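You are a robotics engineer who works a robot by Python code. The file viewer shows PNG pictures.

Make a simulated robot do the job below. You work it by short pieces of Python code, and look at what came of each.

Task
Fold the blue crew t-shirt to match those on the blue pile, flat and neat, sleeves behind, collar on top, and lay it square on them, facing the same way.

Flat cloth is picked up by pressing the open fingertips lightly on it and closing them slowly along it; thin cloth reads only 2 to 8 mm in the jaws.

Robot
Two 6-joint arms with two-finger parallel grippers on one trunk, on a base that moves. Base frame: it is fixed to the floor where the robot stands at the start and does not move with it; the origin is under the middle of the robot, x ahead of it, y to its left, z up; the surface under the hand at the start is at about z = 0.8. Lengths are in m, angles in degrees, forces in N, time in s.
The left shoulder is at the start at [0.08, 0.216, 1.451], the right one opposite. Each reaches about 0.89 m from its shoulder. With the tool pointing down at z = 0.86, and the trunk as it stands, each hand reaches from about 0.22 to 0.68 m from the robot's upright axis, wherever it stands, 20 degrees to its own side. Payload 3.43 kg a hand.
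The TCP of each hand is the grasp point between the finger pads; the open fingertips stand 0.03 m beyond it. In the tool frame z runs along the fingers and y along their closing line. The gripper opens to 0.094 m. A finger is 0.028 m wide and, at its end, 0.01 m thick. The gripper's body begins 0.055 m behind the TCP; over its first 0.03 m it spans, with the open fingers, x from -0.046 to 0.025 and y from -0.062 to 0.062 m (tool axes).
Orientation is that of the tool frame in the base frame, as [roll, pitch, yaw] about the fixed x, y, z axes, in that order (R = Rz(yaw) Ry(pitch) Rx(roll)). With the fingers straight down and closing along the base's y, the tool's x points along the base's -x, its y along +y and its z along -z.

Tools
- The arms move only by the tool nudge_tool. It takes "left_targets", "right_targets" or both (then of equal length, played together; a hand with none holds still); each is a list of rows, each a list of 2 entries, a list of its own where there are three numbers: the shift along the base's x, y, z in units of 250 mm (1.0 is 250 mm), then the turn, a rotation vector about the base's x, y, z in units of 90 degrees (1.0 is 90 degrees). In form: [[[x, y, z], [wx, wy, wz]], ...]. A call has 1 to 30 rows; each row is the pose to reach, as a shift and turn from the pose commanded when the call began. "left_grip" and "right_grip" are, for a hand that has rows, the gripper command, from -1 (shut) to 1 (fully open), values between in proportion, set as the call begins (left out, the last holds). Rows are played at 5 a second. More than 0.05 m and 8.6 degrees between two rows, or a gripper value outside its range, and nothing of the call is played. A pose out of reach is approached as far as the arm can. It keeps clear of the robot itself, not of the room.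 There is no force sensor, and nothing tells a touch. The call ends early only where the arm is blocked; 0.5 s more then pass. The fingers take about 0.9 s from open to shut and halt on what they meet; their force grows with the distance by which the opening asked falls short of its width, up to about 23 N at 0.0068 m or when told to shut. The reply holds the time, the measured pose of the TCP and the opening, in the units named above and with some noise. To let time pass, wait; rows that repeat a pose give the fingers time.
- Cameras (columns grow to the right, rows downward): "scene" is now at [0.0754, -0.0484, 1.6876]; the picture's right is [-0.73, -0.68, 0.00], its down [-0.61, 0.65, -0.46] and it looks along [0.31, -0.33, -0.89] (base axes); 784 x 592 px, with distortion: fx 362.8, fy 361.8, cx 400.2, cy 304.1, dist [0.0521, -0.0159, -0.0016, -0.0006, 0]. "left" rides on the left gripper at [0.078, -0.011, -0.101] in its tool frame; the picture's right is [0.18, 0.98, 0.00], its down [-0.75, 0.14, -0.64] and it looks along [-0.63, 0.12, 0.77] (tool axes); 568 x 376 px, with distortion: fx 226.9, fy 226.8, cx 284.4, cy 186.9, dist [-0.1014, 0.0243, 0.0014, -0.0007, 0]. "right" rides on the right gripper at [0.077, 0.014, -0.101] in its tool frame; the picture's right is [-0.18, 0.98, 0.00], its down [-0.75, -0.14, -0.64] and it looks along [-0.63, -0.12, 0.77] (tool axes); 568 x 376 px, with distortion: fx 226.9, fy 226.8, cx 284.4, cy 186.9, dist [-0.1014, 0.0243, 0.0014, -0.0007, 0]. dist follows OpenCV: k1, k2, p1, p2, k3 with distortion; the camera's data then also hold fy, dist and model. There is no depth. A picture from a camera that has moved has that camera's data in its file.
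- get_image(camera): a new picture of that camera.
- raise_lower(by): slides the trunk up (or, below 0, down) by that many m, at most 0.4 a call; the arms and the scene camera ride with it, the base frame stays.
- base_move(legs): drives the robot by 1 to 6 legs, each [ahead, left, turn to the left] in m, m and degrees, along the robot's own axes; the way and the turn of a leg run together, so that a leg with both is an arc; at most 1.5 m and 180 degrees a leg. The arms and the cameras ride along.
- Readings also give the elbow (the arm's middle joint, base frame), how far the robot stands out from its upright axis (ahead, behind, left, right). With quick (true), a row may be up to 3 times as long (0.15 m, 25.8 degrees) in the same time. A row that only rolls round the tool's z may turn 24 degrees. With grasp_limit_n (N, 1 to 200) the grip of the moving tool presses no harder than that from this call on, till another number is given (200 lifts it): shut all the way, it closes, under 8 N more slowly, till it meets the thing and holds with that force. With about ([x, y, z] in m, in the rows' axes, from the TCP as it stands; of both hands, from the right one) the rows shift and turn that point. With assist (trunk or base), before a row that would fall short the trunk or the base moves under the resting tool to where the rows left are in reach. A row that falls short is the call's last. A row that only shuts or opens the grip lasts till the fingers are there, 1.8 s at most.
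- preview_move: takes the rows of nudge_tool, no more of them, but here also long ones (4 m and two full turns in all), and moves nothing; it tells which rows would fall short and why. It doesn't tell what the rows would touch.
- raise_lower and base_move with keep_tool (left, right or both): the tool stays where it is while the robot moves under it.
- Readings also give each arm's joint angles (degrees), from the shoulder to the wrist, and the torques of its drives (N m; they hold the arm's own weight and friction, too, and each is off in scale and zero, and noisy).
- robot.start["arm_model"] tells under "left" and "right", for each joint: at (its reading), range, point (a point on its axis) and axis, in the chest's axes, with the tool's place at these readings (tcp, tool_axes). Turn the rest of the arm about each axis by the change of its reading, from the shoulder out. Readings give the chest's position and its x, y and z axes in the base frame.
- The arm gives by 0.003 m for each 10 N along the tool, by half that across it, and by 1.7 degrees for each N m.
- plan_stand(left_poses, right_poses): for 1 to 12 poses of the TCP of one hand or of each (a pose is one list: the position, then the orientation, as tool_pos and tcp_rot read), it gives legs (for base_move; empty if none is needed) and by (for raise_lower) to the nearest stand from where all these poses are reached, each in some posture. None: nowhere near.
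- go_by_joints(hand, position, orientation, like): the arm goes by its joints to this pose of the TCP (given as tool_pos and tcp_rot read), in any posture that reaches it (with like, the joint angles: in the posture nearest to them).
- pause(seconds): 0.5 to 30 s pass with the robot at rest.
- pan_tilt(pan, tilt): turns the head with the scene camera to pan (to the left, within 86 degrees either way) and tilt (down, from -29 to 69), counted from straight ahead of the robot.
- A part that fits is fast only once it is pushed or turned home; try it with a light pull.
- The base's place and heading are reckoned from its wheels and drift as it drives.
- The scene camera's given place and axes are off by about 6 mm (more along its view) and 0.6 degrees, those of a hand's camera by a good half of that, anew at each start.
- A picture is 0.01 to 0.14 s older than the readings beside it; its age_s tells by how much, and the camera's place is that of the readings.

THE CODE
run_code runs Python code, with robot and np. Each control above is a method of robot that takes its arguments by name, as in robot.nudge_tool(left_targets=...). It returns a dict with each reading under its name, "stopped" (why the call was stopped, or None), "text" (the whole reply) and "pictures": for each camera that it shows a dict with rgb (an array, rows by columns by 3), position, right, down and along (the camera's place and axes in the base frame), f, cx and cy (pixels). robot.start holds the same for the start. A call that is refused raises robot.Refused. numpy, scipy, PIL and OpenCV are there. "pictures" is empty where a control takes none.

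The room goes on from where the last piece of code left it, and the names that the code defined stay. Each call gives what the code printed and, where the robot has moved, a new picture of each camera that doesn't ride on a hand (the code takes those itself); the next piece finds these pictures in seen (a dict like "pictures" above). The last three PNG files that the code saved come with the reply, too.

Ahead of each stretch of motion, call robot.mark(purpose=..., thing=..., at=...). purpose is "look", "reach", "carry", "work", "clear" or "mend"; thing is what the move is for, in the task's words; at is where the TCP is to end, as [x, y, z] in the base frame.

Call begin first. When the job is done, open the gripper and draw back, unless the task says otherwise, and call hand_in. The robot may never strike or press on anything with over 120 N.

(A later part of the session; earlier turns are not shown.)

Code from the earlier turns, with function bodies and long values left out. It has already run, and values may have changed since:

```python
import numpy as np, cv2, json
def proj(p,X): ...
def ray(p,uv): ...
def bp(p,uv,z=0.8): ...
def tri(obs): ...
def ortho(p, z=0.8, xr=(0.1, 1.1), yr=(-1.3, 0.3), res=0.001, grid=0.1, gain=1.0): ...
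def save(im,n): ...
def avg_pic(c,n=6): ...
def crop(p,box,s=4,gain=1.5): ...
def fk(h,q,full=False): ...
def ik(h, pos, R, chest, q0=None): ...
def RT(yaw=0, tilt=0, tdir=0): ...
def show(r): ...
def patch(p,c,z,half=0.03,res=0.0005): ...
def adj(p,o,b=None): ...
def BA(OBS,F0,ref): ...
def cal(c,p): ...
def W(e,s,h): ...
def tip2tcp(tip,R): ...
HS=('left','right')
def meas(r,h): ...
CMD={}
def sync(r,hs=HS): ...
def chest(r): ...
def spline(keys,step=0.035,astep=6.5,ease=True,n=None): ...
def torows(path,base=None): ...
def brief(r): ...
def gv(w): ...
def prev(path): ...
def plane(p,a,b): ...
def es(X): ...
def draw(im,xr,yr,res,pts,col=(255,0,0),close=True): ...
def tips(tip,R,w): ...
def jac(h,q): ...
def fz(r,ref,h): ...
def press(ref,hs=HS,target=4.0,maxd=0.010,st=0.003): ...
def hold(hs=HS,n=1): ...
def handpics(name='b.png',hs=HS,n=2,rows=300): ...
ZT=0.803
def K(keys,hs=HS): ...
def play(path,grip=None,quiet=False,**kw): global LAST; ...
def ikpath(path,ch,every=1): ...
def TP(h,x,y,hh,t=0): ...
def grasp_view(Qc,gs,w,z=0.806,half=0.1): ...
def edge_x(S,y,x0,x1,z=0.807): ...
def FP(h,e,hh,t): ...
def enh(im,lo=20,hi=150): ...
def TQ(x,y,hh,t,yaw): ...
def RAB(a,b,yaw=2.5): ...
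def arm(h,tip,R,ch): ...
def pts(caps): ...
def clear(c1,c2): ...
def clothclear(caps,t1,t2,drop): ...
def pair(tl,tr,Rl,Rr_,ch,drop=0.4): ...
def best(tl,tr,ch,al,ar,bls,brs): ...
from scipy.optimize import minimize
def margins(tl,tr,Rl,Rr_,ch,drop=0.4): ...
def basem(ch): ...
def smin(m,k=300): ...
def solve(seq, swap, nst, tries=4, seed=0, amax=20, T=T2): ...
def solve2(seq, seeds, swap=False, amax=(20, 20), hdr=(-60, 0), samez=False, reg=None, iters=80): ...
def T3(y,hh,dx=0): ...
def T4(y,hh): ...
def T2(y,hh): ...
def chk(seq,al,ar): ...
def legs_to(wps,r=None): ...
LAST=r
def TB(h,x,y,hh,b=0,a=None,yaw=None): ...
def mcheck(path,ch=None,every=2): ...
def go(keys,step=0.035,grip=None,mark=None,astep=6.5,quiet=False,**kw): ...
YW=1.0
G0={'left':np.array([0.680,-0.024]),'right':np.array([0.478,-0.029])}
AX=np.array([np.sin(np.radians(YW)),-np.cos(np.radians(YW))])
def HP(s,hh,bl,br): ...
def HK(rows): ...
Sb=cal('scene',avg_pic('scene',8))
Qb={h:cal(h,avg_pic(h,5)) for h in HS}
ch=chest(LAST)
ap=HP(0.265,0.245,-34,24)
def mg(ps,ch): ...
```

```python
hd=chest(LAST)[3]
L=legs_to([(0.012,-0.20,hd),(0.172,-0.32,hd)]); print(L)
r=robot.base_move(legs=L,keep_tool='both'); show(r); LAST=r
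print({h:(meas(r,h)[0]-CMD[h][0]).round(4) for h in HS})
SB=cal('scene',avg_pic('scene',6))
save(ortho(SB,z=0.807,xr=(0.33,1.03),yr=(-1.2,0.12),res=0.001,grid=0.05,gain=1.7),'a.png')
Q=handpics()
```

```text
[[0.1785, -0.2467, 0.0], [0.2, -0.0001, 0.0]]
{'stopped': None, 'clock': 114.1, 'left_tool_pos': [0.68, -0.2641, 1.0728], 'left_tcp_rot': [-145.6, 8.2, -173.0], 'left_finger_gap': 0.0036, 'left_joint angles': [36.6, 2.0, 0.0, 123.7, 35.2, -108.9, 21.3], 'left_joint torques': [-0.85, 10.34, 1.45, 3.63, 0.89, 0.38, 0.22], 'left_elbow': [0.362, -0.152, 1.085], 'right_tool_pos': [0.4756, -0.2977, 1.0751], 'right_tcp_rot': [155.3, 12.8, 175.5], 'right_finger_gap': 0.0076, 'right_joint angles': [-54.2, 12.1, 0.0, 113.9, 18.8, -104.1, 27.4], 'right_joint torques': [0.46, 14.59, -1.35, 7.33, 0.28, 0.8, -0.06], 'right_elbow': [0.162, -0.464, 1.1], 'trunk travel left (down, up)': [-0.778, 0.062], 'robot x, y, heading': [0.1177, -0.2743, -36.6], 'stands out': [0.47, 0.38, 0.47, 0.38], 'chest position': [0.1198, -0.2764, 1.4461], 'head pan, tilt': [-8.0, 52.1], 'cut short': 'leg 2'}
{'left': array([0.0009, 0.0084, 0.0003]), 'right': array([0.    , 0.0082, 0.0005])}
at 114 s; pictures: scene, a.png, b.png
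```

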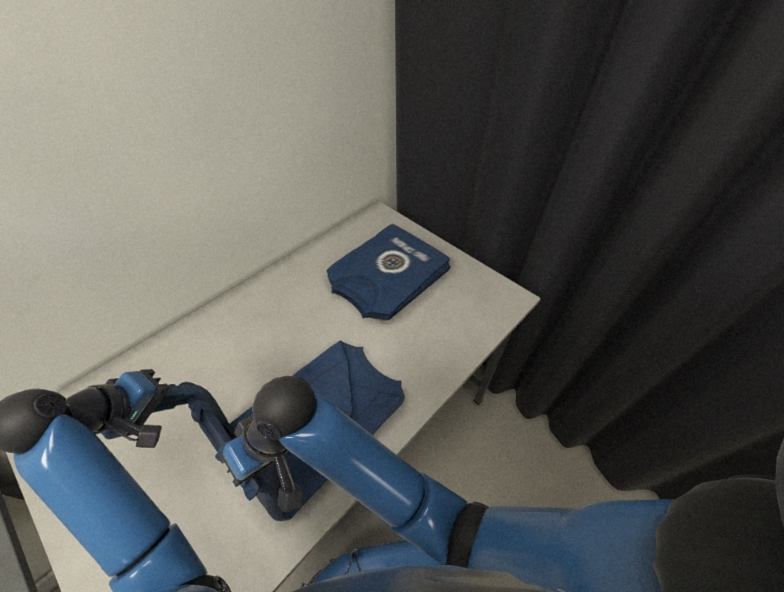

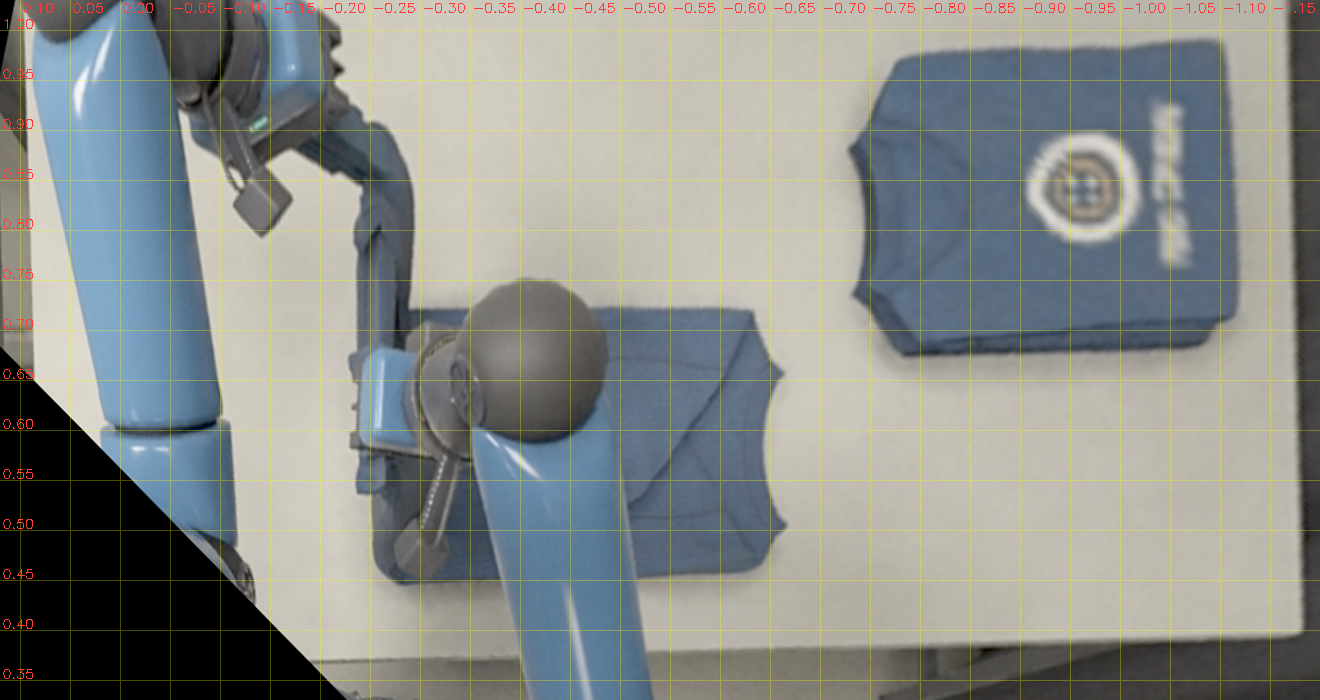

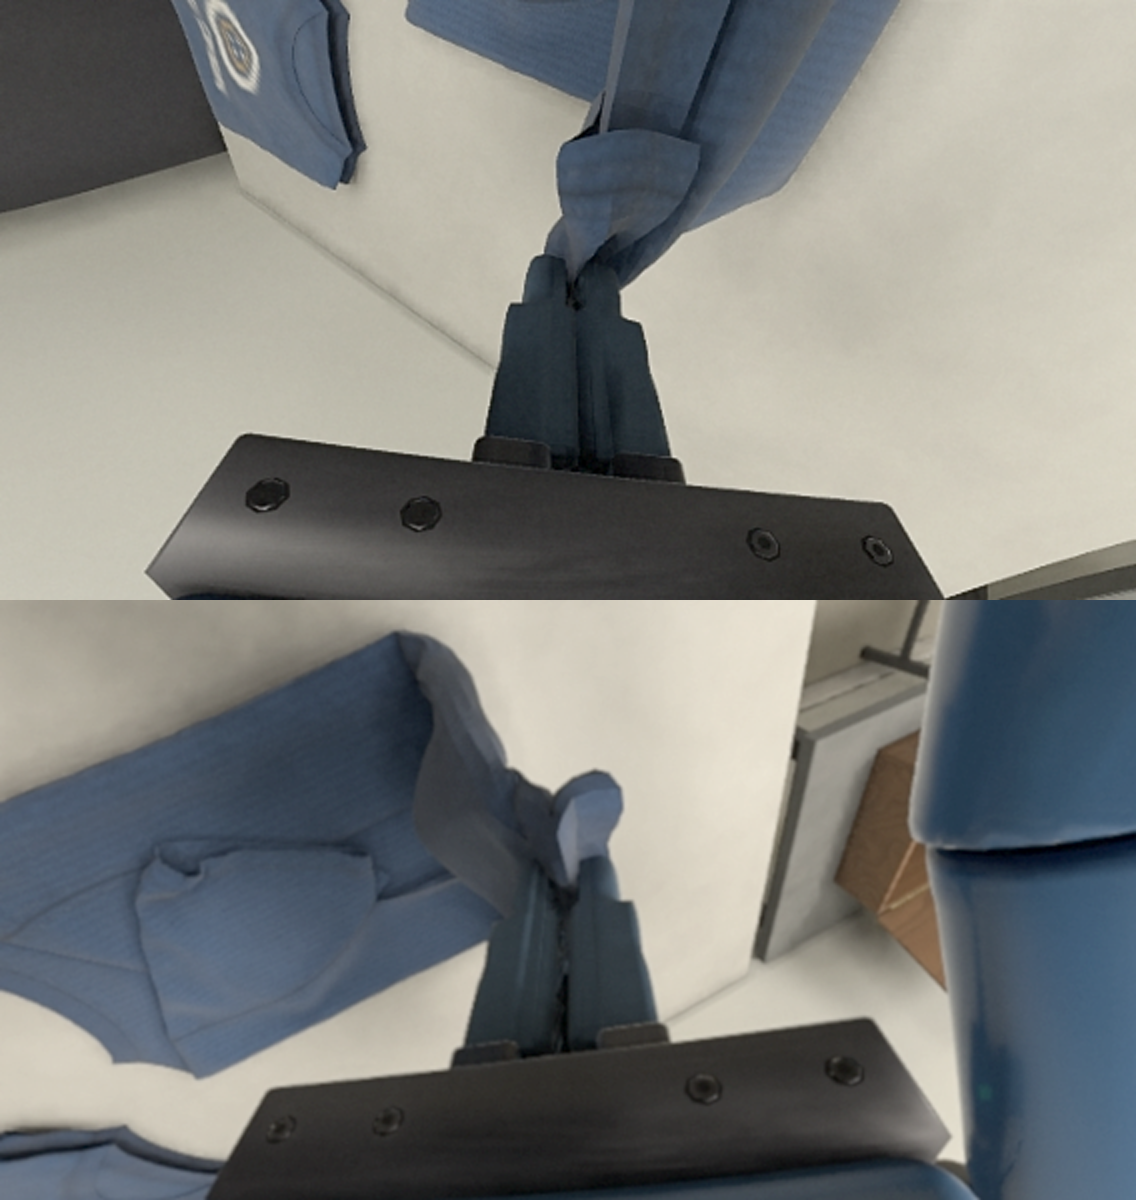

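```python
print(LAST['text'][-300:])
sync(LAST); ch=chest(LAST)
tipnow={h:CMD[h][0]+0.03*CMD[h][1][:,2] for h in HS}; print(tipnow)
G0={h:tipnow[h][:2]-0.265*AX for h in HS}; print(G0)
print(bp(SB,[(363,347),(402,381),(342,341)],0.806).round(3))
for cz in(1.446,1.40,1.36,1.33):
    print(cz)
    for row in[(0.34,0.22,-22,24),(0.43,0.15,-8,24),(0.49,0.095,0,26),(0.557,0.032,0,28),(0.557,0.032,14,28),(0.62,0.028,-5,15)]: print('  ',row,mg(HP(*row),(ch[0],ch[1],cz,ch[3])))
```

```text
nk travel left (down, up): [-0.778, 0.062]
robot x, y, heading: [0.1177, -0.2743, -36.6]
stands out: [0.47, 0.38, 0.47, 0.38]
chest position: [0.1198, -0.2764, 1.4461]
chest axes: [[0.8014, -0.5982, 0.0002], [0.5982, 0.8014, -0.0002], [0.0, 0.0003, 1.0]]
head pan, tilt: [-8.0, 52.1]
cut short: leg 2
{'left': array([ 0.6855698 , -0.28049241,  1.04829967]), 'right': array([ 0.48260331, -0.2856764 ,  1.04852207])}
{'left': array([ 0.68094491, -0.01553277]), 'right': array([ 0.47797842, -0.02071676])}
[[ 0.655 -0.664  0.806]
 [ 0.502 -0.668  0.806]
 [ 0.713 -0.635  0.806]]
1.446
   (0.34, 0.22, -22, 24) [0.049 0.057 0.037 0.126]
   (0.43, 0.15, -8, 24) [0.08  0.069 0.027 0.158]
   (0.49, 0.095, 0, 26) [0.09  0.083 0.024 0.162]
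   (0.557, 0.032, 0, 28) [0.012 0.083 0.025 0.162]
   (0.557, 0.032, 14, 28) [-0.029  0.083  0.023  0.162]
   (0.62, 0.028, -5, 15) [-0.019  0.089  0.023  0.162]
1.4
   (0.34, 0.22, -22, 24) [0.017 0.027 0.037 0.106]
   (0.43, 0.15, -8, 24) [0.049 0.053 0.027 0.143]
   (0.49, 0.095, 0, 26) [0.079 0.074 0.024 0.159]
   (0.557, 0.032, 0, 28) [0.037 0.098 0.025 0.162]
   (0.557, 0.032, 14, 28) [-0.005  0.098  0.023  0.162]
   (0.62, 0.028, -5, 15) [0.005 0.109 0.023 0.162]
1.36
   (0.34, 0.22, -22, 24) [-0.011  0.001  0.037  0.09 ]
   (0.43, 0.15, -8, 24) [0.022 0.027 0.027 0.127]
   (0.49, 0.095, 0, 26) [0.053 0.049 0.024 0.15 ]
   (0.557, 0.032, 0, 28) [0.057 0.073 0.025 0.159]
   (0.557, 0.032, 14, 28) [0.014 0.073 0.023 0.159]
   (0.62, 0.028, -5, 15) [0.024 0.083 0.023 0.161]
1.33
   (0.34, 0.22, -22, 24) [-0.032 -0.018  0.037  0.08 ]
   (0.43, 0.15, -8, 24) [0.003 0.008 0.027 0.115]
   (0.49, 0.095, 0, 26) [0.034 0.031 0.024 0.141]
   (0.557, 0.032, 0, 28) [0.071 0.055 0.025 0.155]
   (0.557, 0.032, 14, 28) [0.027 0.055 0.023 0.155]
   (0.62, 0.028, -5, 15) [0.038 0.063 0.023 0.157]
at 114 s; pictures: none, as the robot has not moved
```

```python
r=go(HK([(0.35,0.23,-22,24),(0.455,0.17,-6,25)]),0.025,mark=('work','blue crew t-shirt, fold the hem up to the shoulders'))
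if r:
    r=robot.raise_lower(by=-0.075); LAST=r; brief(r); sync(r)
    r=go(HK([(0.51,0.065,6,27),(0.553,0.034,12,28)]),0.02)
    SB=cal('scene',avg_pic('scene',6))
    save(ortho(SB,z=0.815,xr=(0.38,0.83),yr=(-0.75,-0.2),res=0.0005,grid=0.05,gain=1.7),'a.png')
    Q=handpics()
```

```text
margins [0.036 0.048 0.026 0.091] [ 0  4 10  0]
t 117.1 stopped None
  left [0.6837, -0.4677, 1.0021] [-173.5, 10.0, -177.8] gap 0.0036 q [-4.6, 16.7, 0.0, 96.9, -2.2, -101.9, 42.3] tau [-0.1, 16.62, 1.53, 4.51, 0.1, 0.16, 0.15]
  right [0.4789, -0.4885, 0.9991] [154.4, 12.8, 174.9] gap 0.0076 q [-25.3, 6.2, 0.0, 106.7, 27.5, -101.7, -0.9] tau [-0.11, 13.57, -1.32, 7.95, 0.36, 0.51, 0.0]
t 118.6 stopped None
  left [0.684, -0.4681, 0.9276] [-173.9, 9.9, -177.9] gap 0.0032 q [-4.7, 16.9, 0.0, 96.7, -2.5, -102.2, 42.3] tau [-0.49, 16.14, 1.32, 3.81, 0.04, 0.27, 0.18]
  right [0.4789, -0.4881, 0.9244] [154.4, 12.8, 174.9] gap 0.0076 q [-25.4, 6.2, 0.0, 106.9, 27.5, -101.8, -0.8] tau [0.55, 12.68, -1.43, 7.35, 0.39, 0.64, -0.09]
margins [0.02  0.065 0.023 0.153] [8 0 6 0]
t 121.0 stopped None
  left [0.6848, -0.5743, 0.866] [167.7, 9.7, 179.0] gap 0.0032 q [-17.4, 39.6, 0.0, 47.7, -15.1, -91.5, 54.3] tau [-0.5, 23.05, 1.43, 4.3, -0.19, -0.09, 0.13]
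  right [0.4808, -0.5875, 0.8634] [151.4, 12.2, 174.3] gap 0.0076 q [-10.8, 10.3, 0.0, 89.6, 31.2, -98.0, -18.4] tau [0.04, 14.2, -1.31, 7.9, 0.36, 0.34, -0.03]
at 121 s; pictures: scene, a.png, b.png
```

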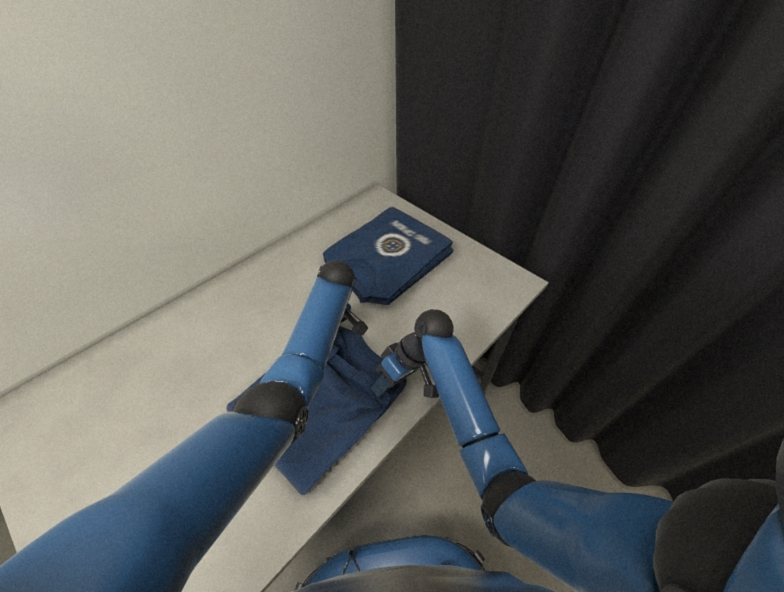

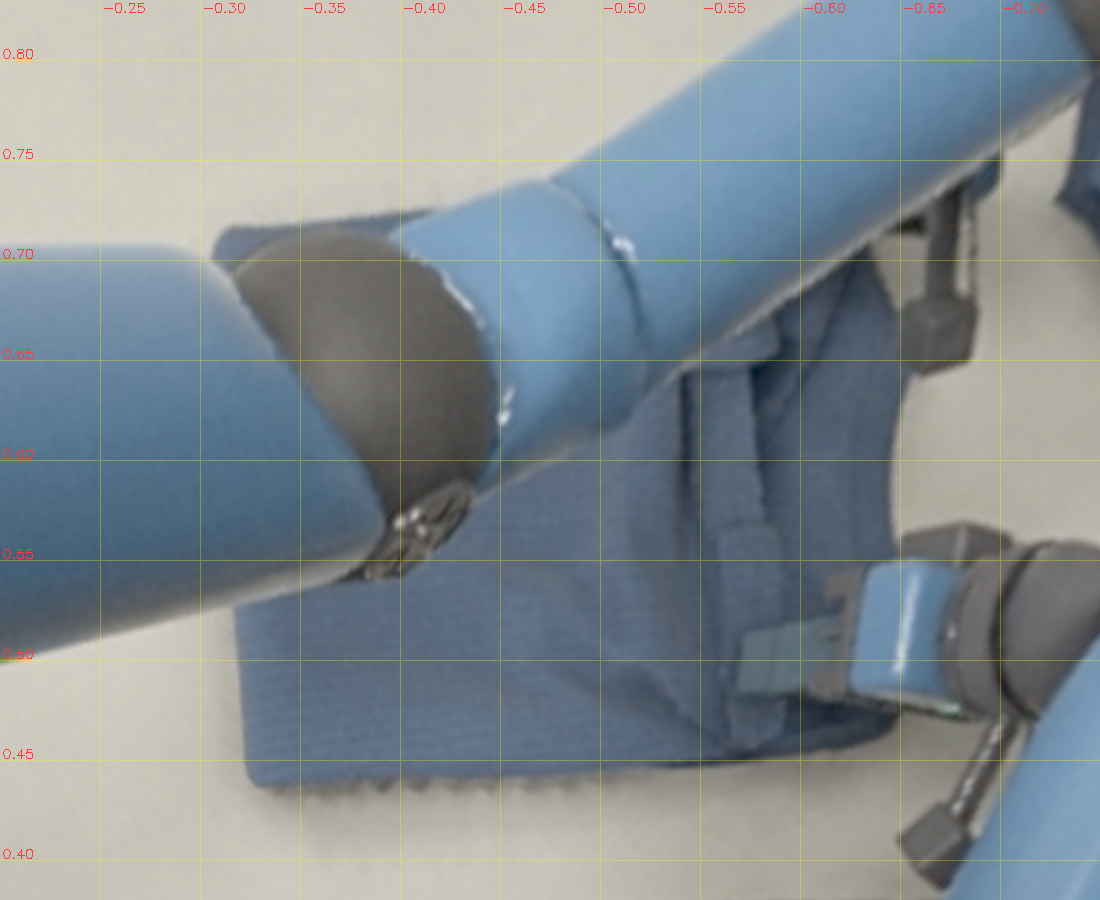

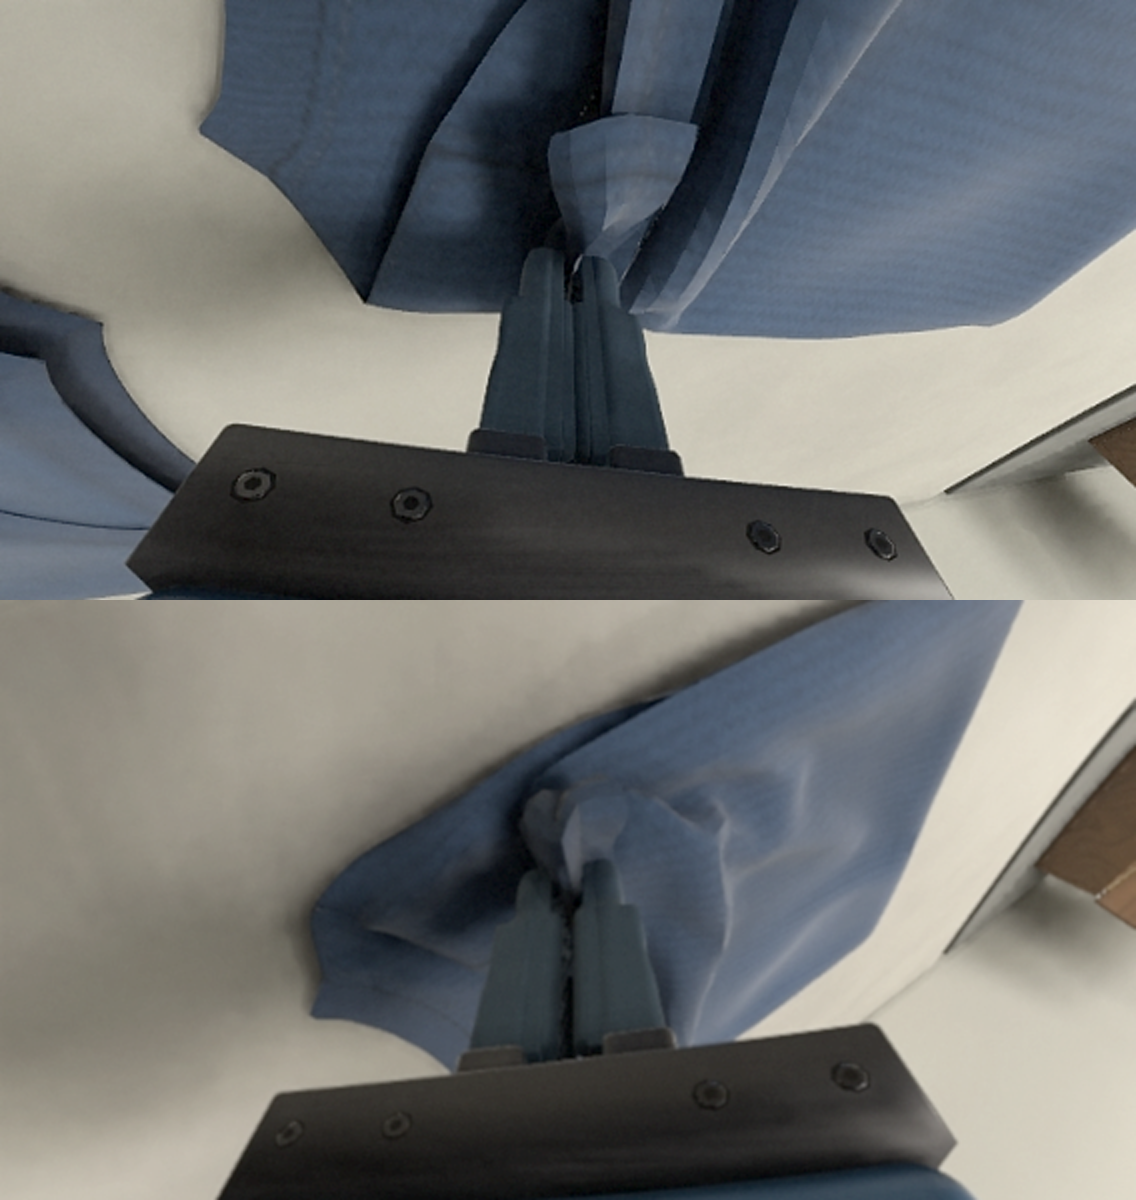

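```python
robot.mark(purpose="clear",thing="blue crew t-shirt, hem",at=CMD['right'][0].round(3).tolist())
r=play(hold(),grip=0.036)
Q=handpics('a.png',n=1)
r=go(HK([(0.575,0.026,5,17),(0.60,0.023,-2,8),(0.63,0.023,-9,0),(0.64,0.05,-14,0)]),0.014,mark=('work','blue crew t-shirt, smooth the hem'))
Q=handpics()
SB=cal('scene',avg_pic('scene',6))
save(enh(ortho(SB,z=0.818,xr=(0.38,0.83),yr=(-0.75,-0.2),res=0.0005,grid=0.05),10,170),'c.png')
```

```text
t 126.1 stopped None
  left [0.6849, -0.5744, 0.8656] [167.7, 9.7, 179.0] gap 0.0364 q [-17.3, 39.6, 0.0, 47.6, -15.1, -91.5, 54.3] tau [-0.6, 23.58, 1.48, 3.8, -0.29, -0.04, 0.18]
  right [0.4809, -0.5877, 0.8631] [151.4, 12.2, 174.3] gap 0.0364 q [-10.8, 10.3, 0.0, 89.6, 31.2, -98.0, -18.4] tau [0.45, 14.61, -1.37, 7.66, 0.48, 0.36, -0.06]
margins [0.02  0.082 0.023 0.161] [5 0 0 0]
t 128.6 stopped None
  left [0.686, -0.6475, 0.8811] [-165.7, 9.8, -176.5] gap 0.0364 q [-16.3, 35.4, 0.0, 57.7, -0.1, -75.7, 55.4] tau [-0.49, 23.74, 1.52, 4.22, 0.21, 0.36, 0.18]
  right [0.4819, -0.6613, 0.8821] [-179.9, 13.7, -178.9] gap 0.0364 q [-13.2, 9.9, 0.0, 97.8, 5.6, -95.1, -23.5] tau [0.56, 14.27, -1.39, 8.0, 0.02, 0.53, -0.09]
at 129 s; pictures: scene, a.png, b.png, c.png
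```

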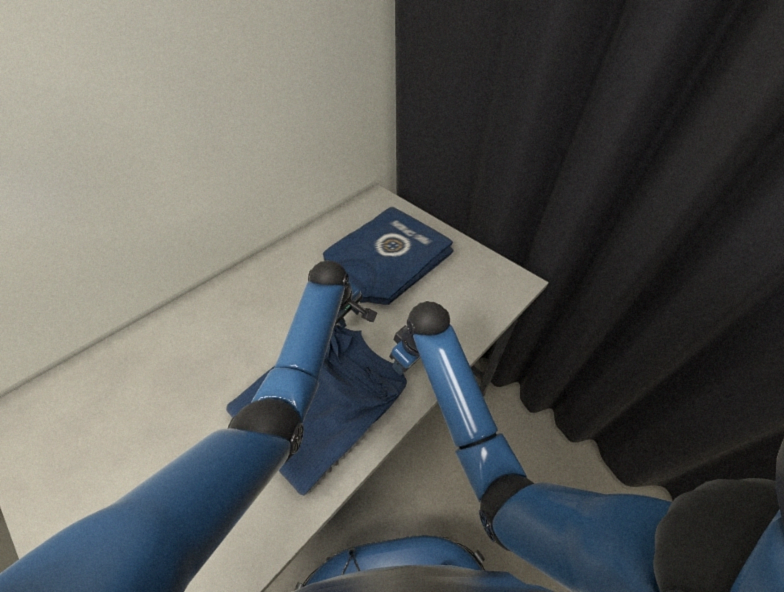

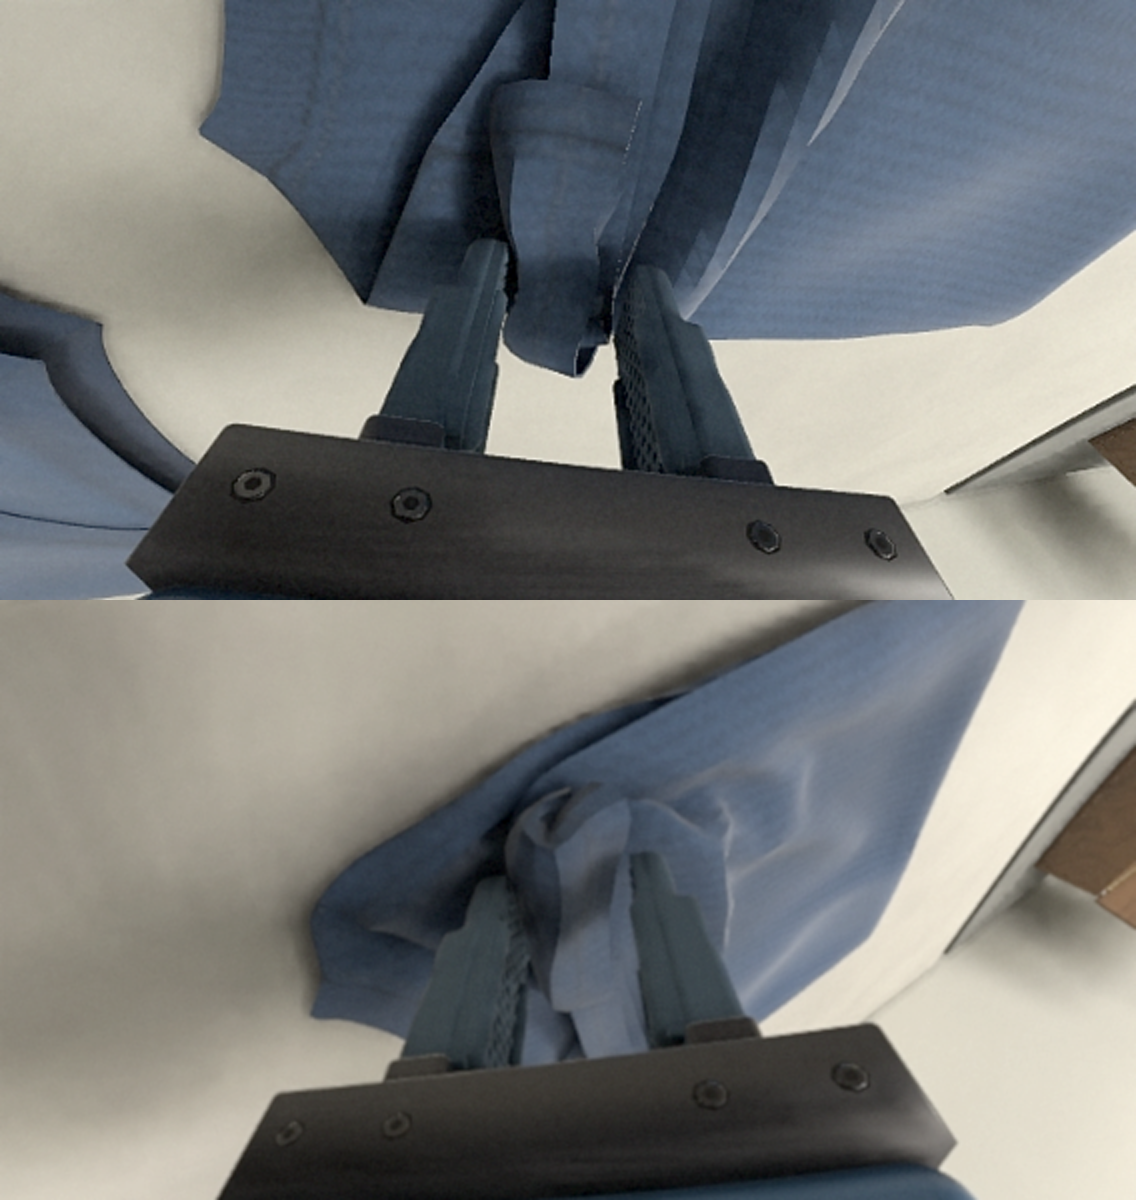

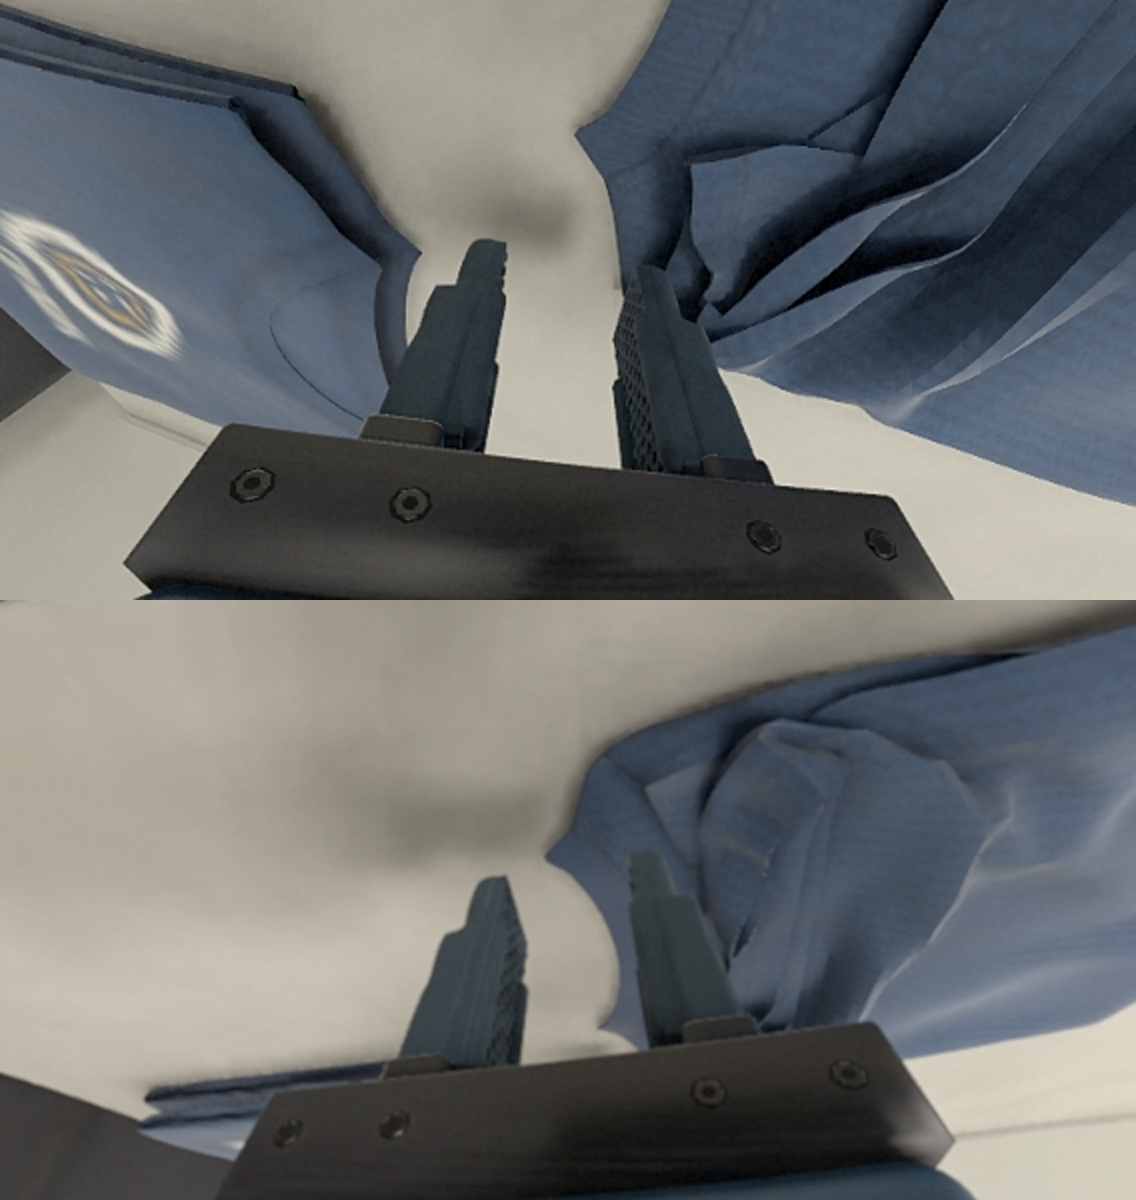

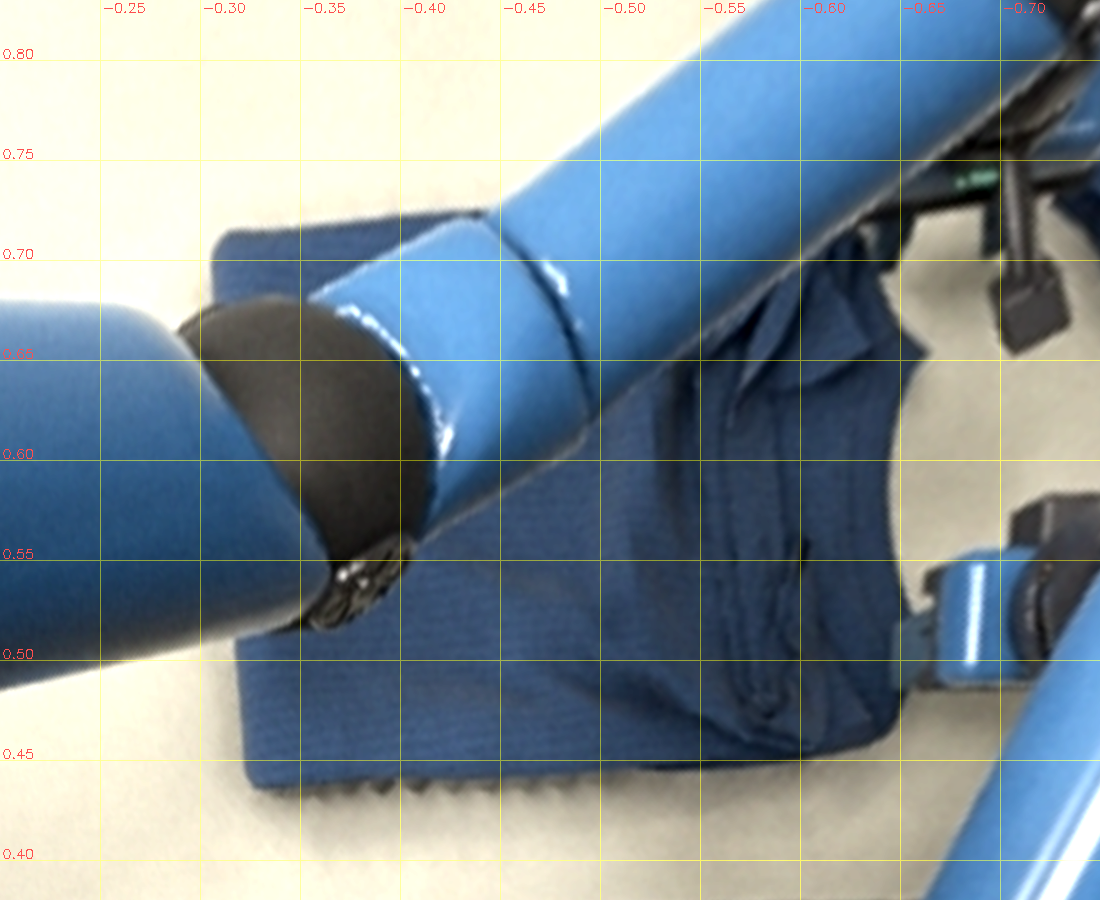

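```python
SB=cal('scene',avg_pic('scene',12)); QB={h:cal(h,avg_pic(h,6)) for h in HS}
save(cv2.resize(enh(SB['rgb'][195:315,315:465],10,200),None,fx=7,fy=7,interpolation=cv2.INTER_CUBIC),'a.png')
save(np.hstack([enh(ortho(S_,z=0.835,xr=(0.63,1.0),yr=(-1.12,-0.68),res=0.0006,grid=0.05),10,200) for S_ in(SB,QB['left'])]),'b.png')
print(tri([(SB,(392.5,244.5)),(QB['left'],(101/2,287/2))]))
print(tri([(SB,(452,241)),(QB['right'],(140/2,522/2))]))
```

```text
(array([ 0.8236962 , -0.94813858,  0.83122535]), [array([0.2, 0.1]), array([0.3, 0.4])])
(array([ 0.70430349, -1.10041844,  0.82594059]), [array([0.2, 0. ]), array([0.5, 0.1])])
at 129 s; pictures: a.png, b.png
```

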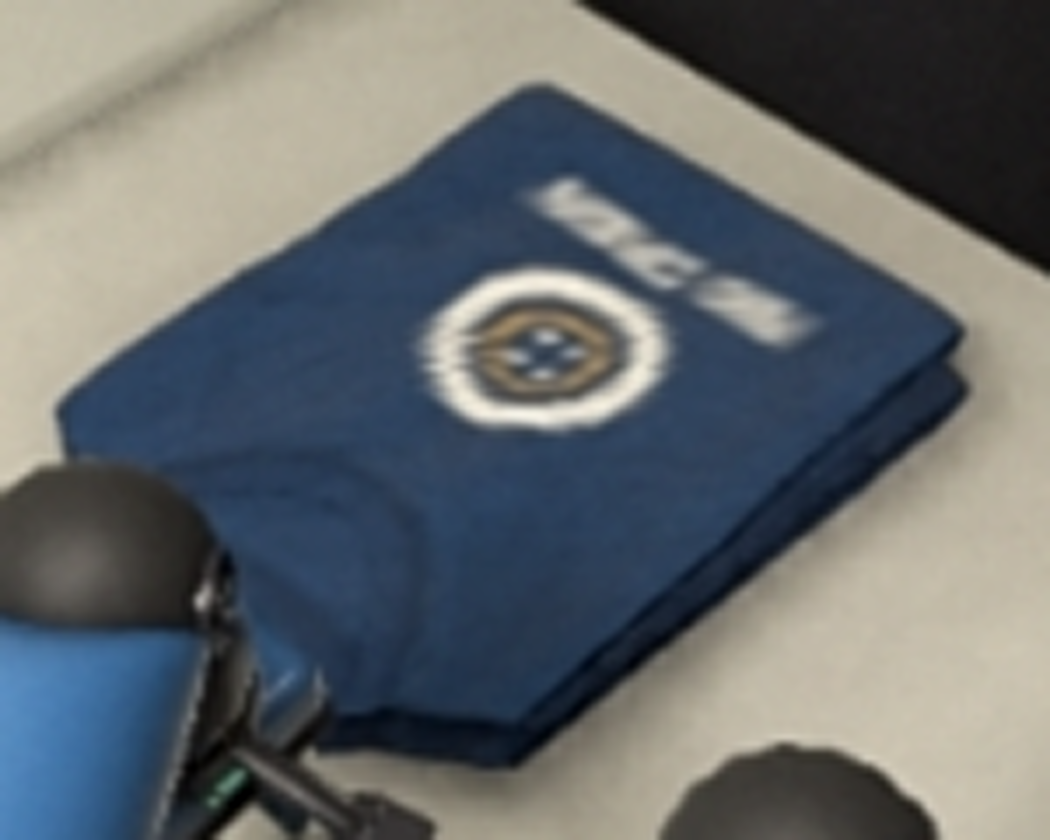

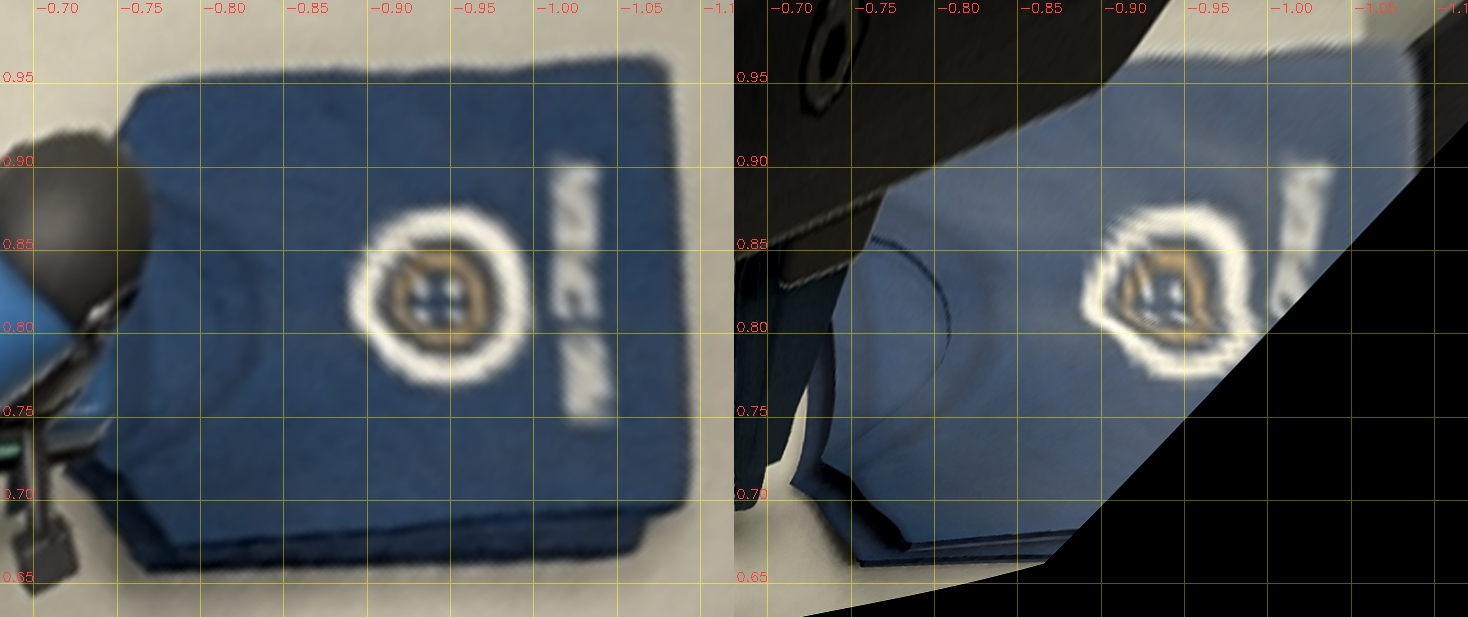

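```python
def solve3(seq,seed,lbs,ubs,iters=80):
    # seq rows: far tip, near tip, (al),(ar),(bl),(br) ranges
    lb=list(lbs); ub=list(ubs); x0=list(seed)
    for s in seq:
        for rg in s[2:]: lb.append(rg[0]); ub.append(rg[1]+1e-6); x0.append(np.mean(rg))
    lb=np.array(lb,float); ub=np.array(ub,float)
    def ev(u):
        x=lb+(ub-lb)*np.clip(u,0,1); M=[]
        for i,s in enumerate(seq):
            al,ar,bl,br=x[4+4*i:8+4*i]; Rl,Rr_=RAB(al,bl),RAB(ar,br)
            p,rr=pts(arm('right',s[1],Rr_,x[:4])[1])
            M.append(margins(s[0],s[1],Rl,Rr_,x[:4])+[(p[:,1]-rr).min()+1.205])
        return x,np.array(M)
    def f(u):
        x,M=ev(u); return -100*smin(np.r_[M.ravel(),0.035,np.hypot(x[0]-0.39,x[1]-0.02)-0.36])
    s=minimize(f,(np.array(x0)-lb)/(ub-lb),method='L-BFGS-B',bounds=[(0,1)]*len(lb),options=dict(maxiter=iters,eps=1e-4))
    x,M=ev(s.x); print('stand',x[:4].round(3).tolist())
    for a,m in zip(x[4:].reshape(-1,4),M): print('   ',a.round().tolist(),m.round(3).tolist())
    return x
def T4(y,hh): d=-0.06*(y+1.075); return [0.937+d,y+0.006,ZT+hh],[0.732+d,y-0.006,ZT+hh]
Aa=(10,30)
seqD=[(*T4(-0.68,0.385),Aa,Aa,(-55,-20),(-20,40)),(*T4(-0.88,0.24),Aa,Aa,(-45,0),(-20,35)),(*T4(-1.075,0.06),Aa,Aa,(-15,10),(5,25)),(*T4(-1.125,0.055),Aa,Aa,(-35,0),(-20,10))]
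x=solve3(seqD,(0.19,-0.78,1.37,-36),(0,-0.83,1.22,-55),(0.205,-0.5,1.5,-10))
def T3(y,hh,dx=0): return [0.683+dx,y+0.003,ZT+hh],[0.478+dx,y-0.003,ZT+hh]
seqC=[(*T3(-0.32,0.005),(5,10),(8,14),(-8,-8),(-8,-8)),(*T3(-0.44,0.16),(5,20),(8,25),(-35,0),(-20,20)),(*T3(-0.6,0.38,0.03),Aa,Aa,(-55,-10),(-30,40))]
x=solve3(seqC,(0.03,-0.15,1.37,-40),(-0.1,-0.4,1.36,-50),(0.15,0.1,1.42,-30))
```

```text
stand [0.177, -0.816, 1.364, -43.845]
    [30.0, 18.0, -55.0, 34.0] [0.034, 0.076, 0.034, 0.037, 0.118]
    [18.0, 21.0, -42.0, 28.0] [0.077, 0.091, 0.058, 0.11, 0.118]
    [18.0, 30.0, -15.0, 5.0] [0.039, 0.059, 0.04, 0.154, 0.036]
    [20.0, 30.0, -35.0, -20.0] [0.036, 0.055, 0.035, 0.154, 0.031]
stand [-0.002, -0.05, 1.36, -49.434]
    [5.0, 14.0, -8.0, -8.0] [0.039, 0.045, 0.036, 0.162, 0.82]
    [7.0, 25.0, -17.0, -2.0] [0.053, 0.108, 0.052, 0.157, 0.687]
    [16.0, 30.0, -52.0, 1.0] [0.049, 0.05, 0.055, 0.151, 0.521]
at 129 s; pictures: none, as the robot has not moved
```

```python
for c in[(0.01,-0.13,1.371,-43),(0.01,-0.09,1.371,-43),(0.03,-0.17,1.371,-43)]:
    print(c,np.round(margins(*T3(-0.32,0.005),RAB(8,-8),RAB(14,-8),c),3),np.round(margins(*T3(-0.44,0.16),RAB(12,-20),RAB(20,0),c),3),np.round(margins(*T3(-0.6,0.38,0.03),RAB(20,-50),RAB(25,10),c),3))
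keys={'left':[TB('left',0.74,-0.60,0.10,-18)],'right':[TB('right',0.52,-0.63,0.10,-3,16)]}
r=go(keys,0.035,grip=0.05,mark=('reach','blue crew t-shirt, cross fold'))
if r:
    r=robot.base_move(legs=legs_to([(0.01,-0.12,-43)])); show(r); LAST=r; sync(r)
    SC=cal('scene',avg_pic('scene',10))
    save(enh(ortho(SC,z=0.818,xr=(0.38,0.83),yr=(-0.75,-0.2),res=0.0005,grid=0.05),10,170),'c.png')
    Q=handpics()
```

```text
(0.01, -0.13, 1.371, -43) [0.067 0.068 0.013 0.162] [0.105 0.076 0.032 0.156] [0.094 0.01  0.047 0.134]
(0.01, -0.09, 1.371, -43) [0.049 0.07  0.027 0.162] [0.081 0.078 0.032 0.157] [0.065 0.02  0.047 0.139]
(0.03, -0.17, 1.371, -43) [0.098 0.08  0.001 0.162] [0.091 0.067 0.032 0.154] [ 0.136 -0.01   0.047  0.124]
margins [0.044 0.077 0.025 0.158] [0 4 0 4]
t 129.9 stopped None
  left [0.7343, -0.59, 0.9308] [-161.7, 9.3, -175.8] gap 0.0504 q [-7.6, 31.6, 0.0, 72.5, 5.3, -84.3, 47.4] tau [-0.84, 22.44, 1.29, 4.08, 0.32, 0.36, 0.17]
  right [0.5122, -0.6287, 0.9318] [-176.9, 15.7, -178.2] gap 0.0504 q [-19.9, 12.9, 0.0, 102.6, 2.1, -99.5, -17.6] tau [0.43, 15.6, -1.43, 7.4, 0.03, 0.63, -0.1]
{'stopped': None, 'clock': 132.0, 'left_tool_pos': [0.5864, -0.499, 0.9321], 'left_tcp_rot': [-161.7, 9.4, 177.9], 'left_finger_gap': 0.0504, 'left_joint angles': [-7.7, 31.7, 0.0, 72.3, 5.3, -84.2, 47.5], 'left_joint torques': [-0.42, 21.68, 1.53, 4.7, 0.28, 0.35, 0.19], 'left_elbow': [0.357, -0.189, 1.082], 'right_tool_pos': [0.3613, -0.5121, 0.9327], 'right_tcp_rot': [-176.9, 15.8, 175.5], 'right_finger_gap': 0.0504, 'right_joint angles': [-19.8, 12.8, 0.0, 102.6, 2.2, -99.5, -17.7], 'right_joint torques': [0.34, 15.19, -1.36, 7.79, -0.13, 0.74, -0.05], 'right_elbow': [0.03, -0.378, 1.026], 'trunk travel left (down, up)': [-0.703, 0.137], 'robot x, y, heading': [0.0129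, -0.119, -43.0], 'stands out': [0.72, 0.34, 0.38, 0.37], 'chest position': [0.01, -0.1184, 1.371], 'head pan, tilt': [-8.0, 52.1]}
at 132 s; pictures: scene, c.png, b.png
```

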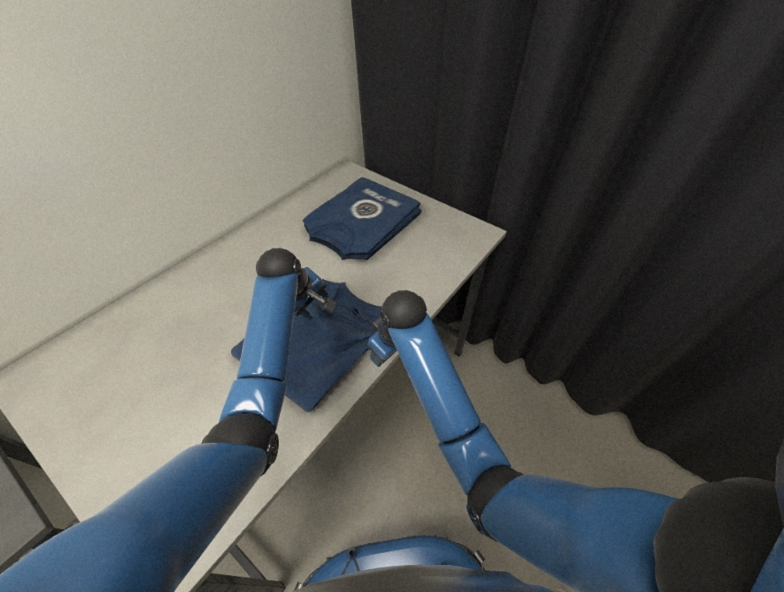

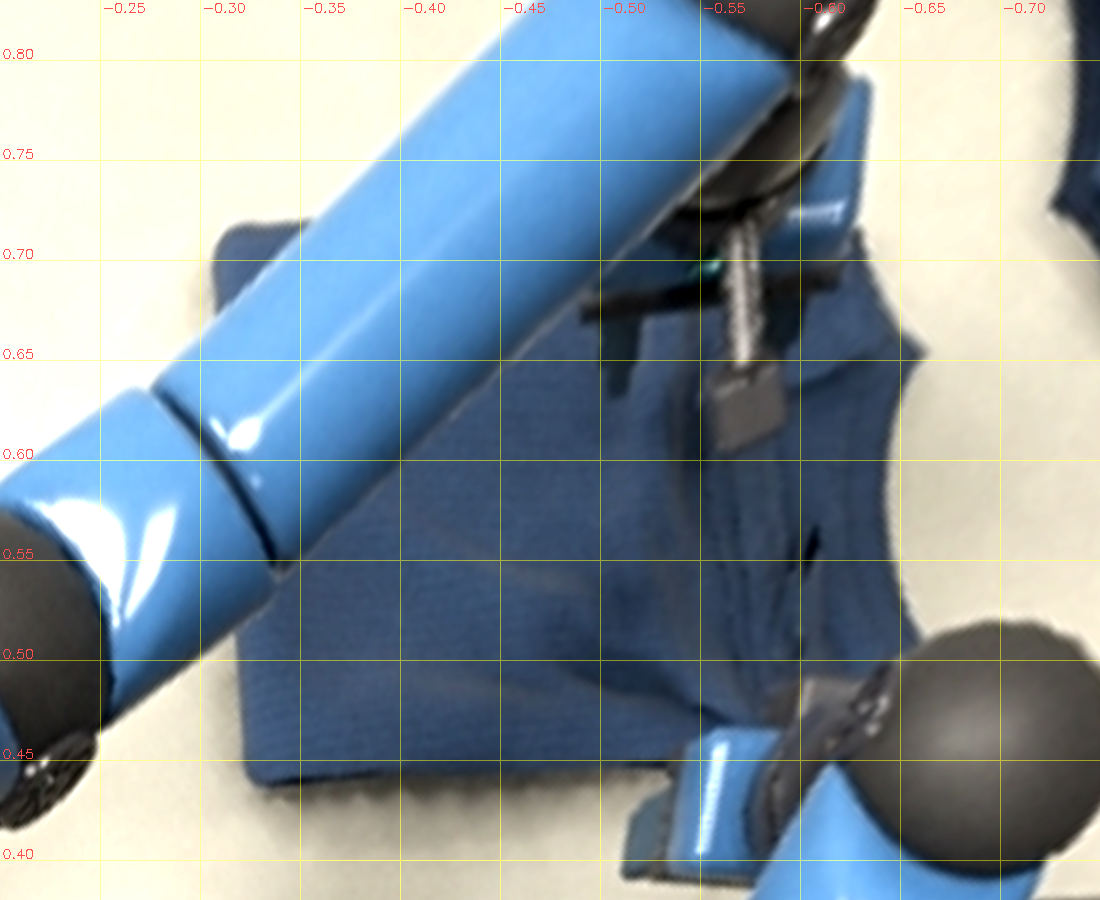

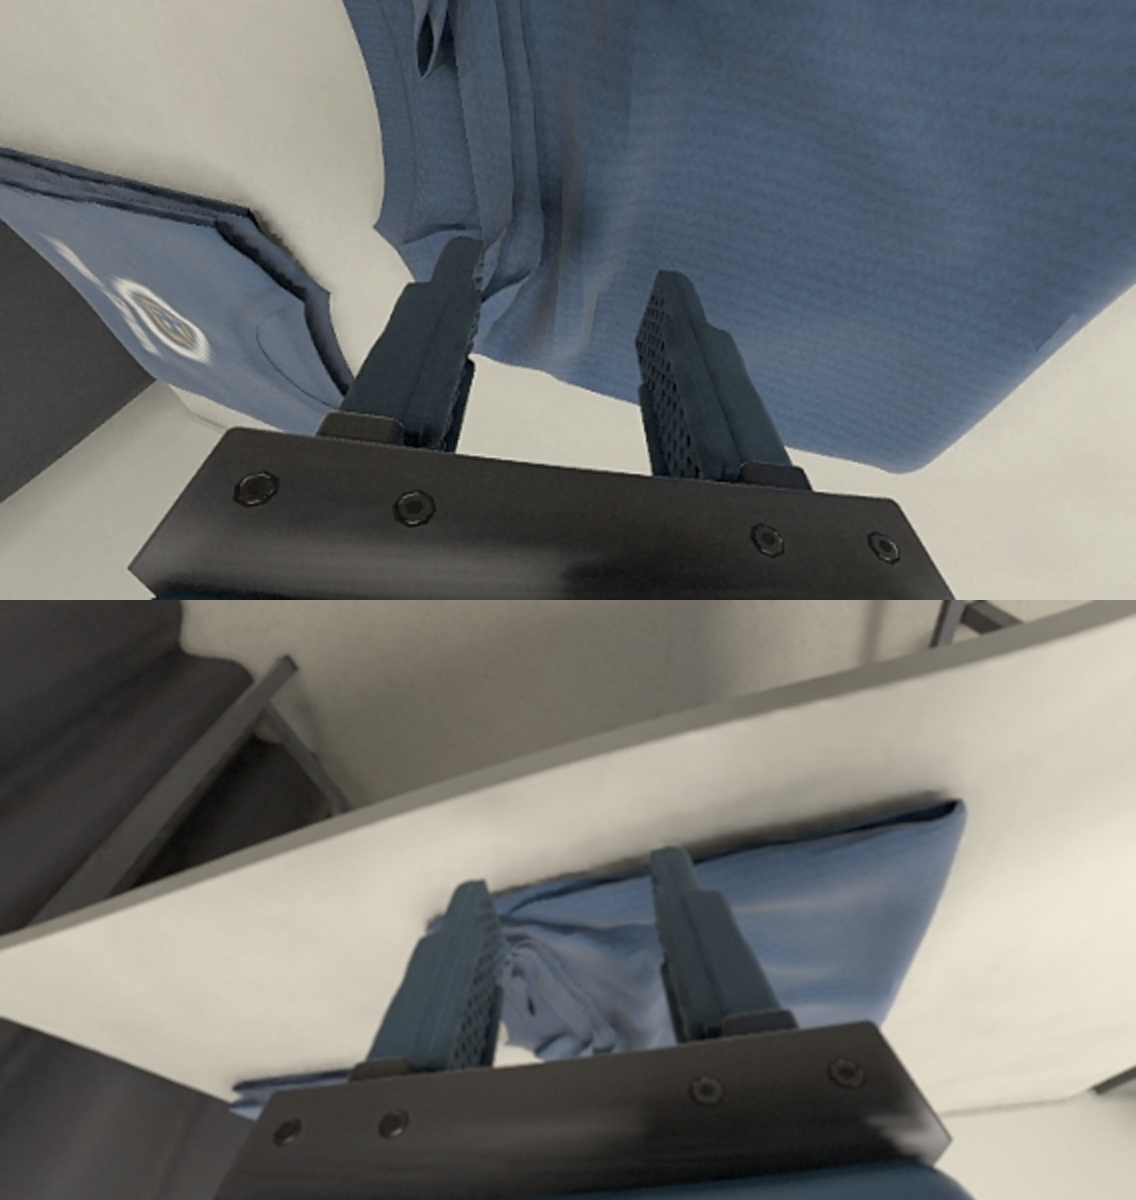

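```python
QC={h:cal(h,avg_pic(h,6)) for h in HS}
save(np.hstack([cv2.resize(enh(QC['left']['rgb'][0:200,160:330],20,150),None,fx=4,fy=4,interpolation=cv2.INTER_CUBIC),cv2.resize(enh(QC['right']['rgb'][135:235,230:340],20,170),None,fx=8,fy=8,interpolation=cv2.INTER_CUBIC)]),'a.png')
# height map by plane sweep between two left-camera views (same reckoned frame to a few mm) and the right camera
from scipy.ndimage import gaussian_filter
def og(p,z):
    im=ortho(p,z,(0.43,0.73),(-0.68,-0.42),0.001,0)[:300,:260].astype(np.float32).mean(2); im=np.log(im+5)
    return gaussian_filter(im,1.2)-gaussian_filter(im,8)
save(np.vstack([np.hstack([enh(ortho(p,z,(0.43,0.73),(-0.68,-0.42),0.00075,0.05)[:400,:346],15,160) for p in(QB['left'],QC['left'],QC['right'],SC)]) for z in(0.812,0.825,0.838)]),'b.png')
```

```text
at 132 s; pictures: a.png, b.png
```

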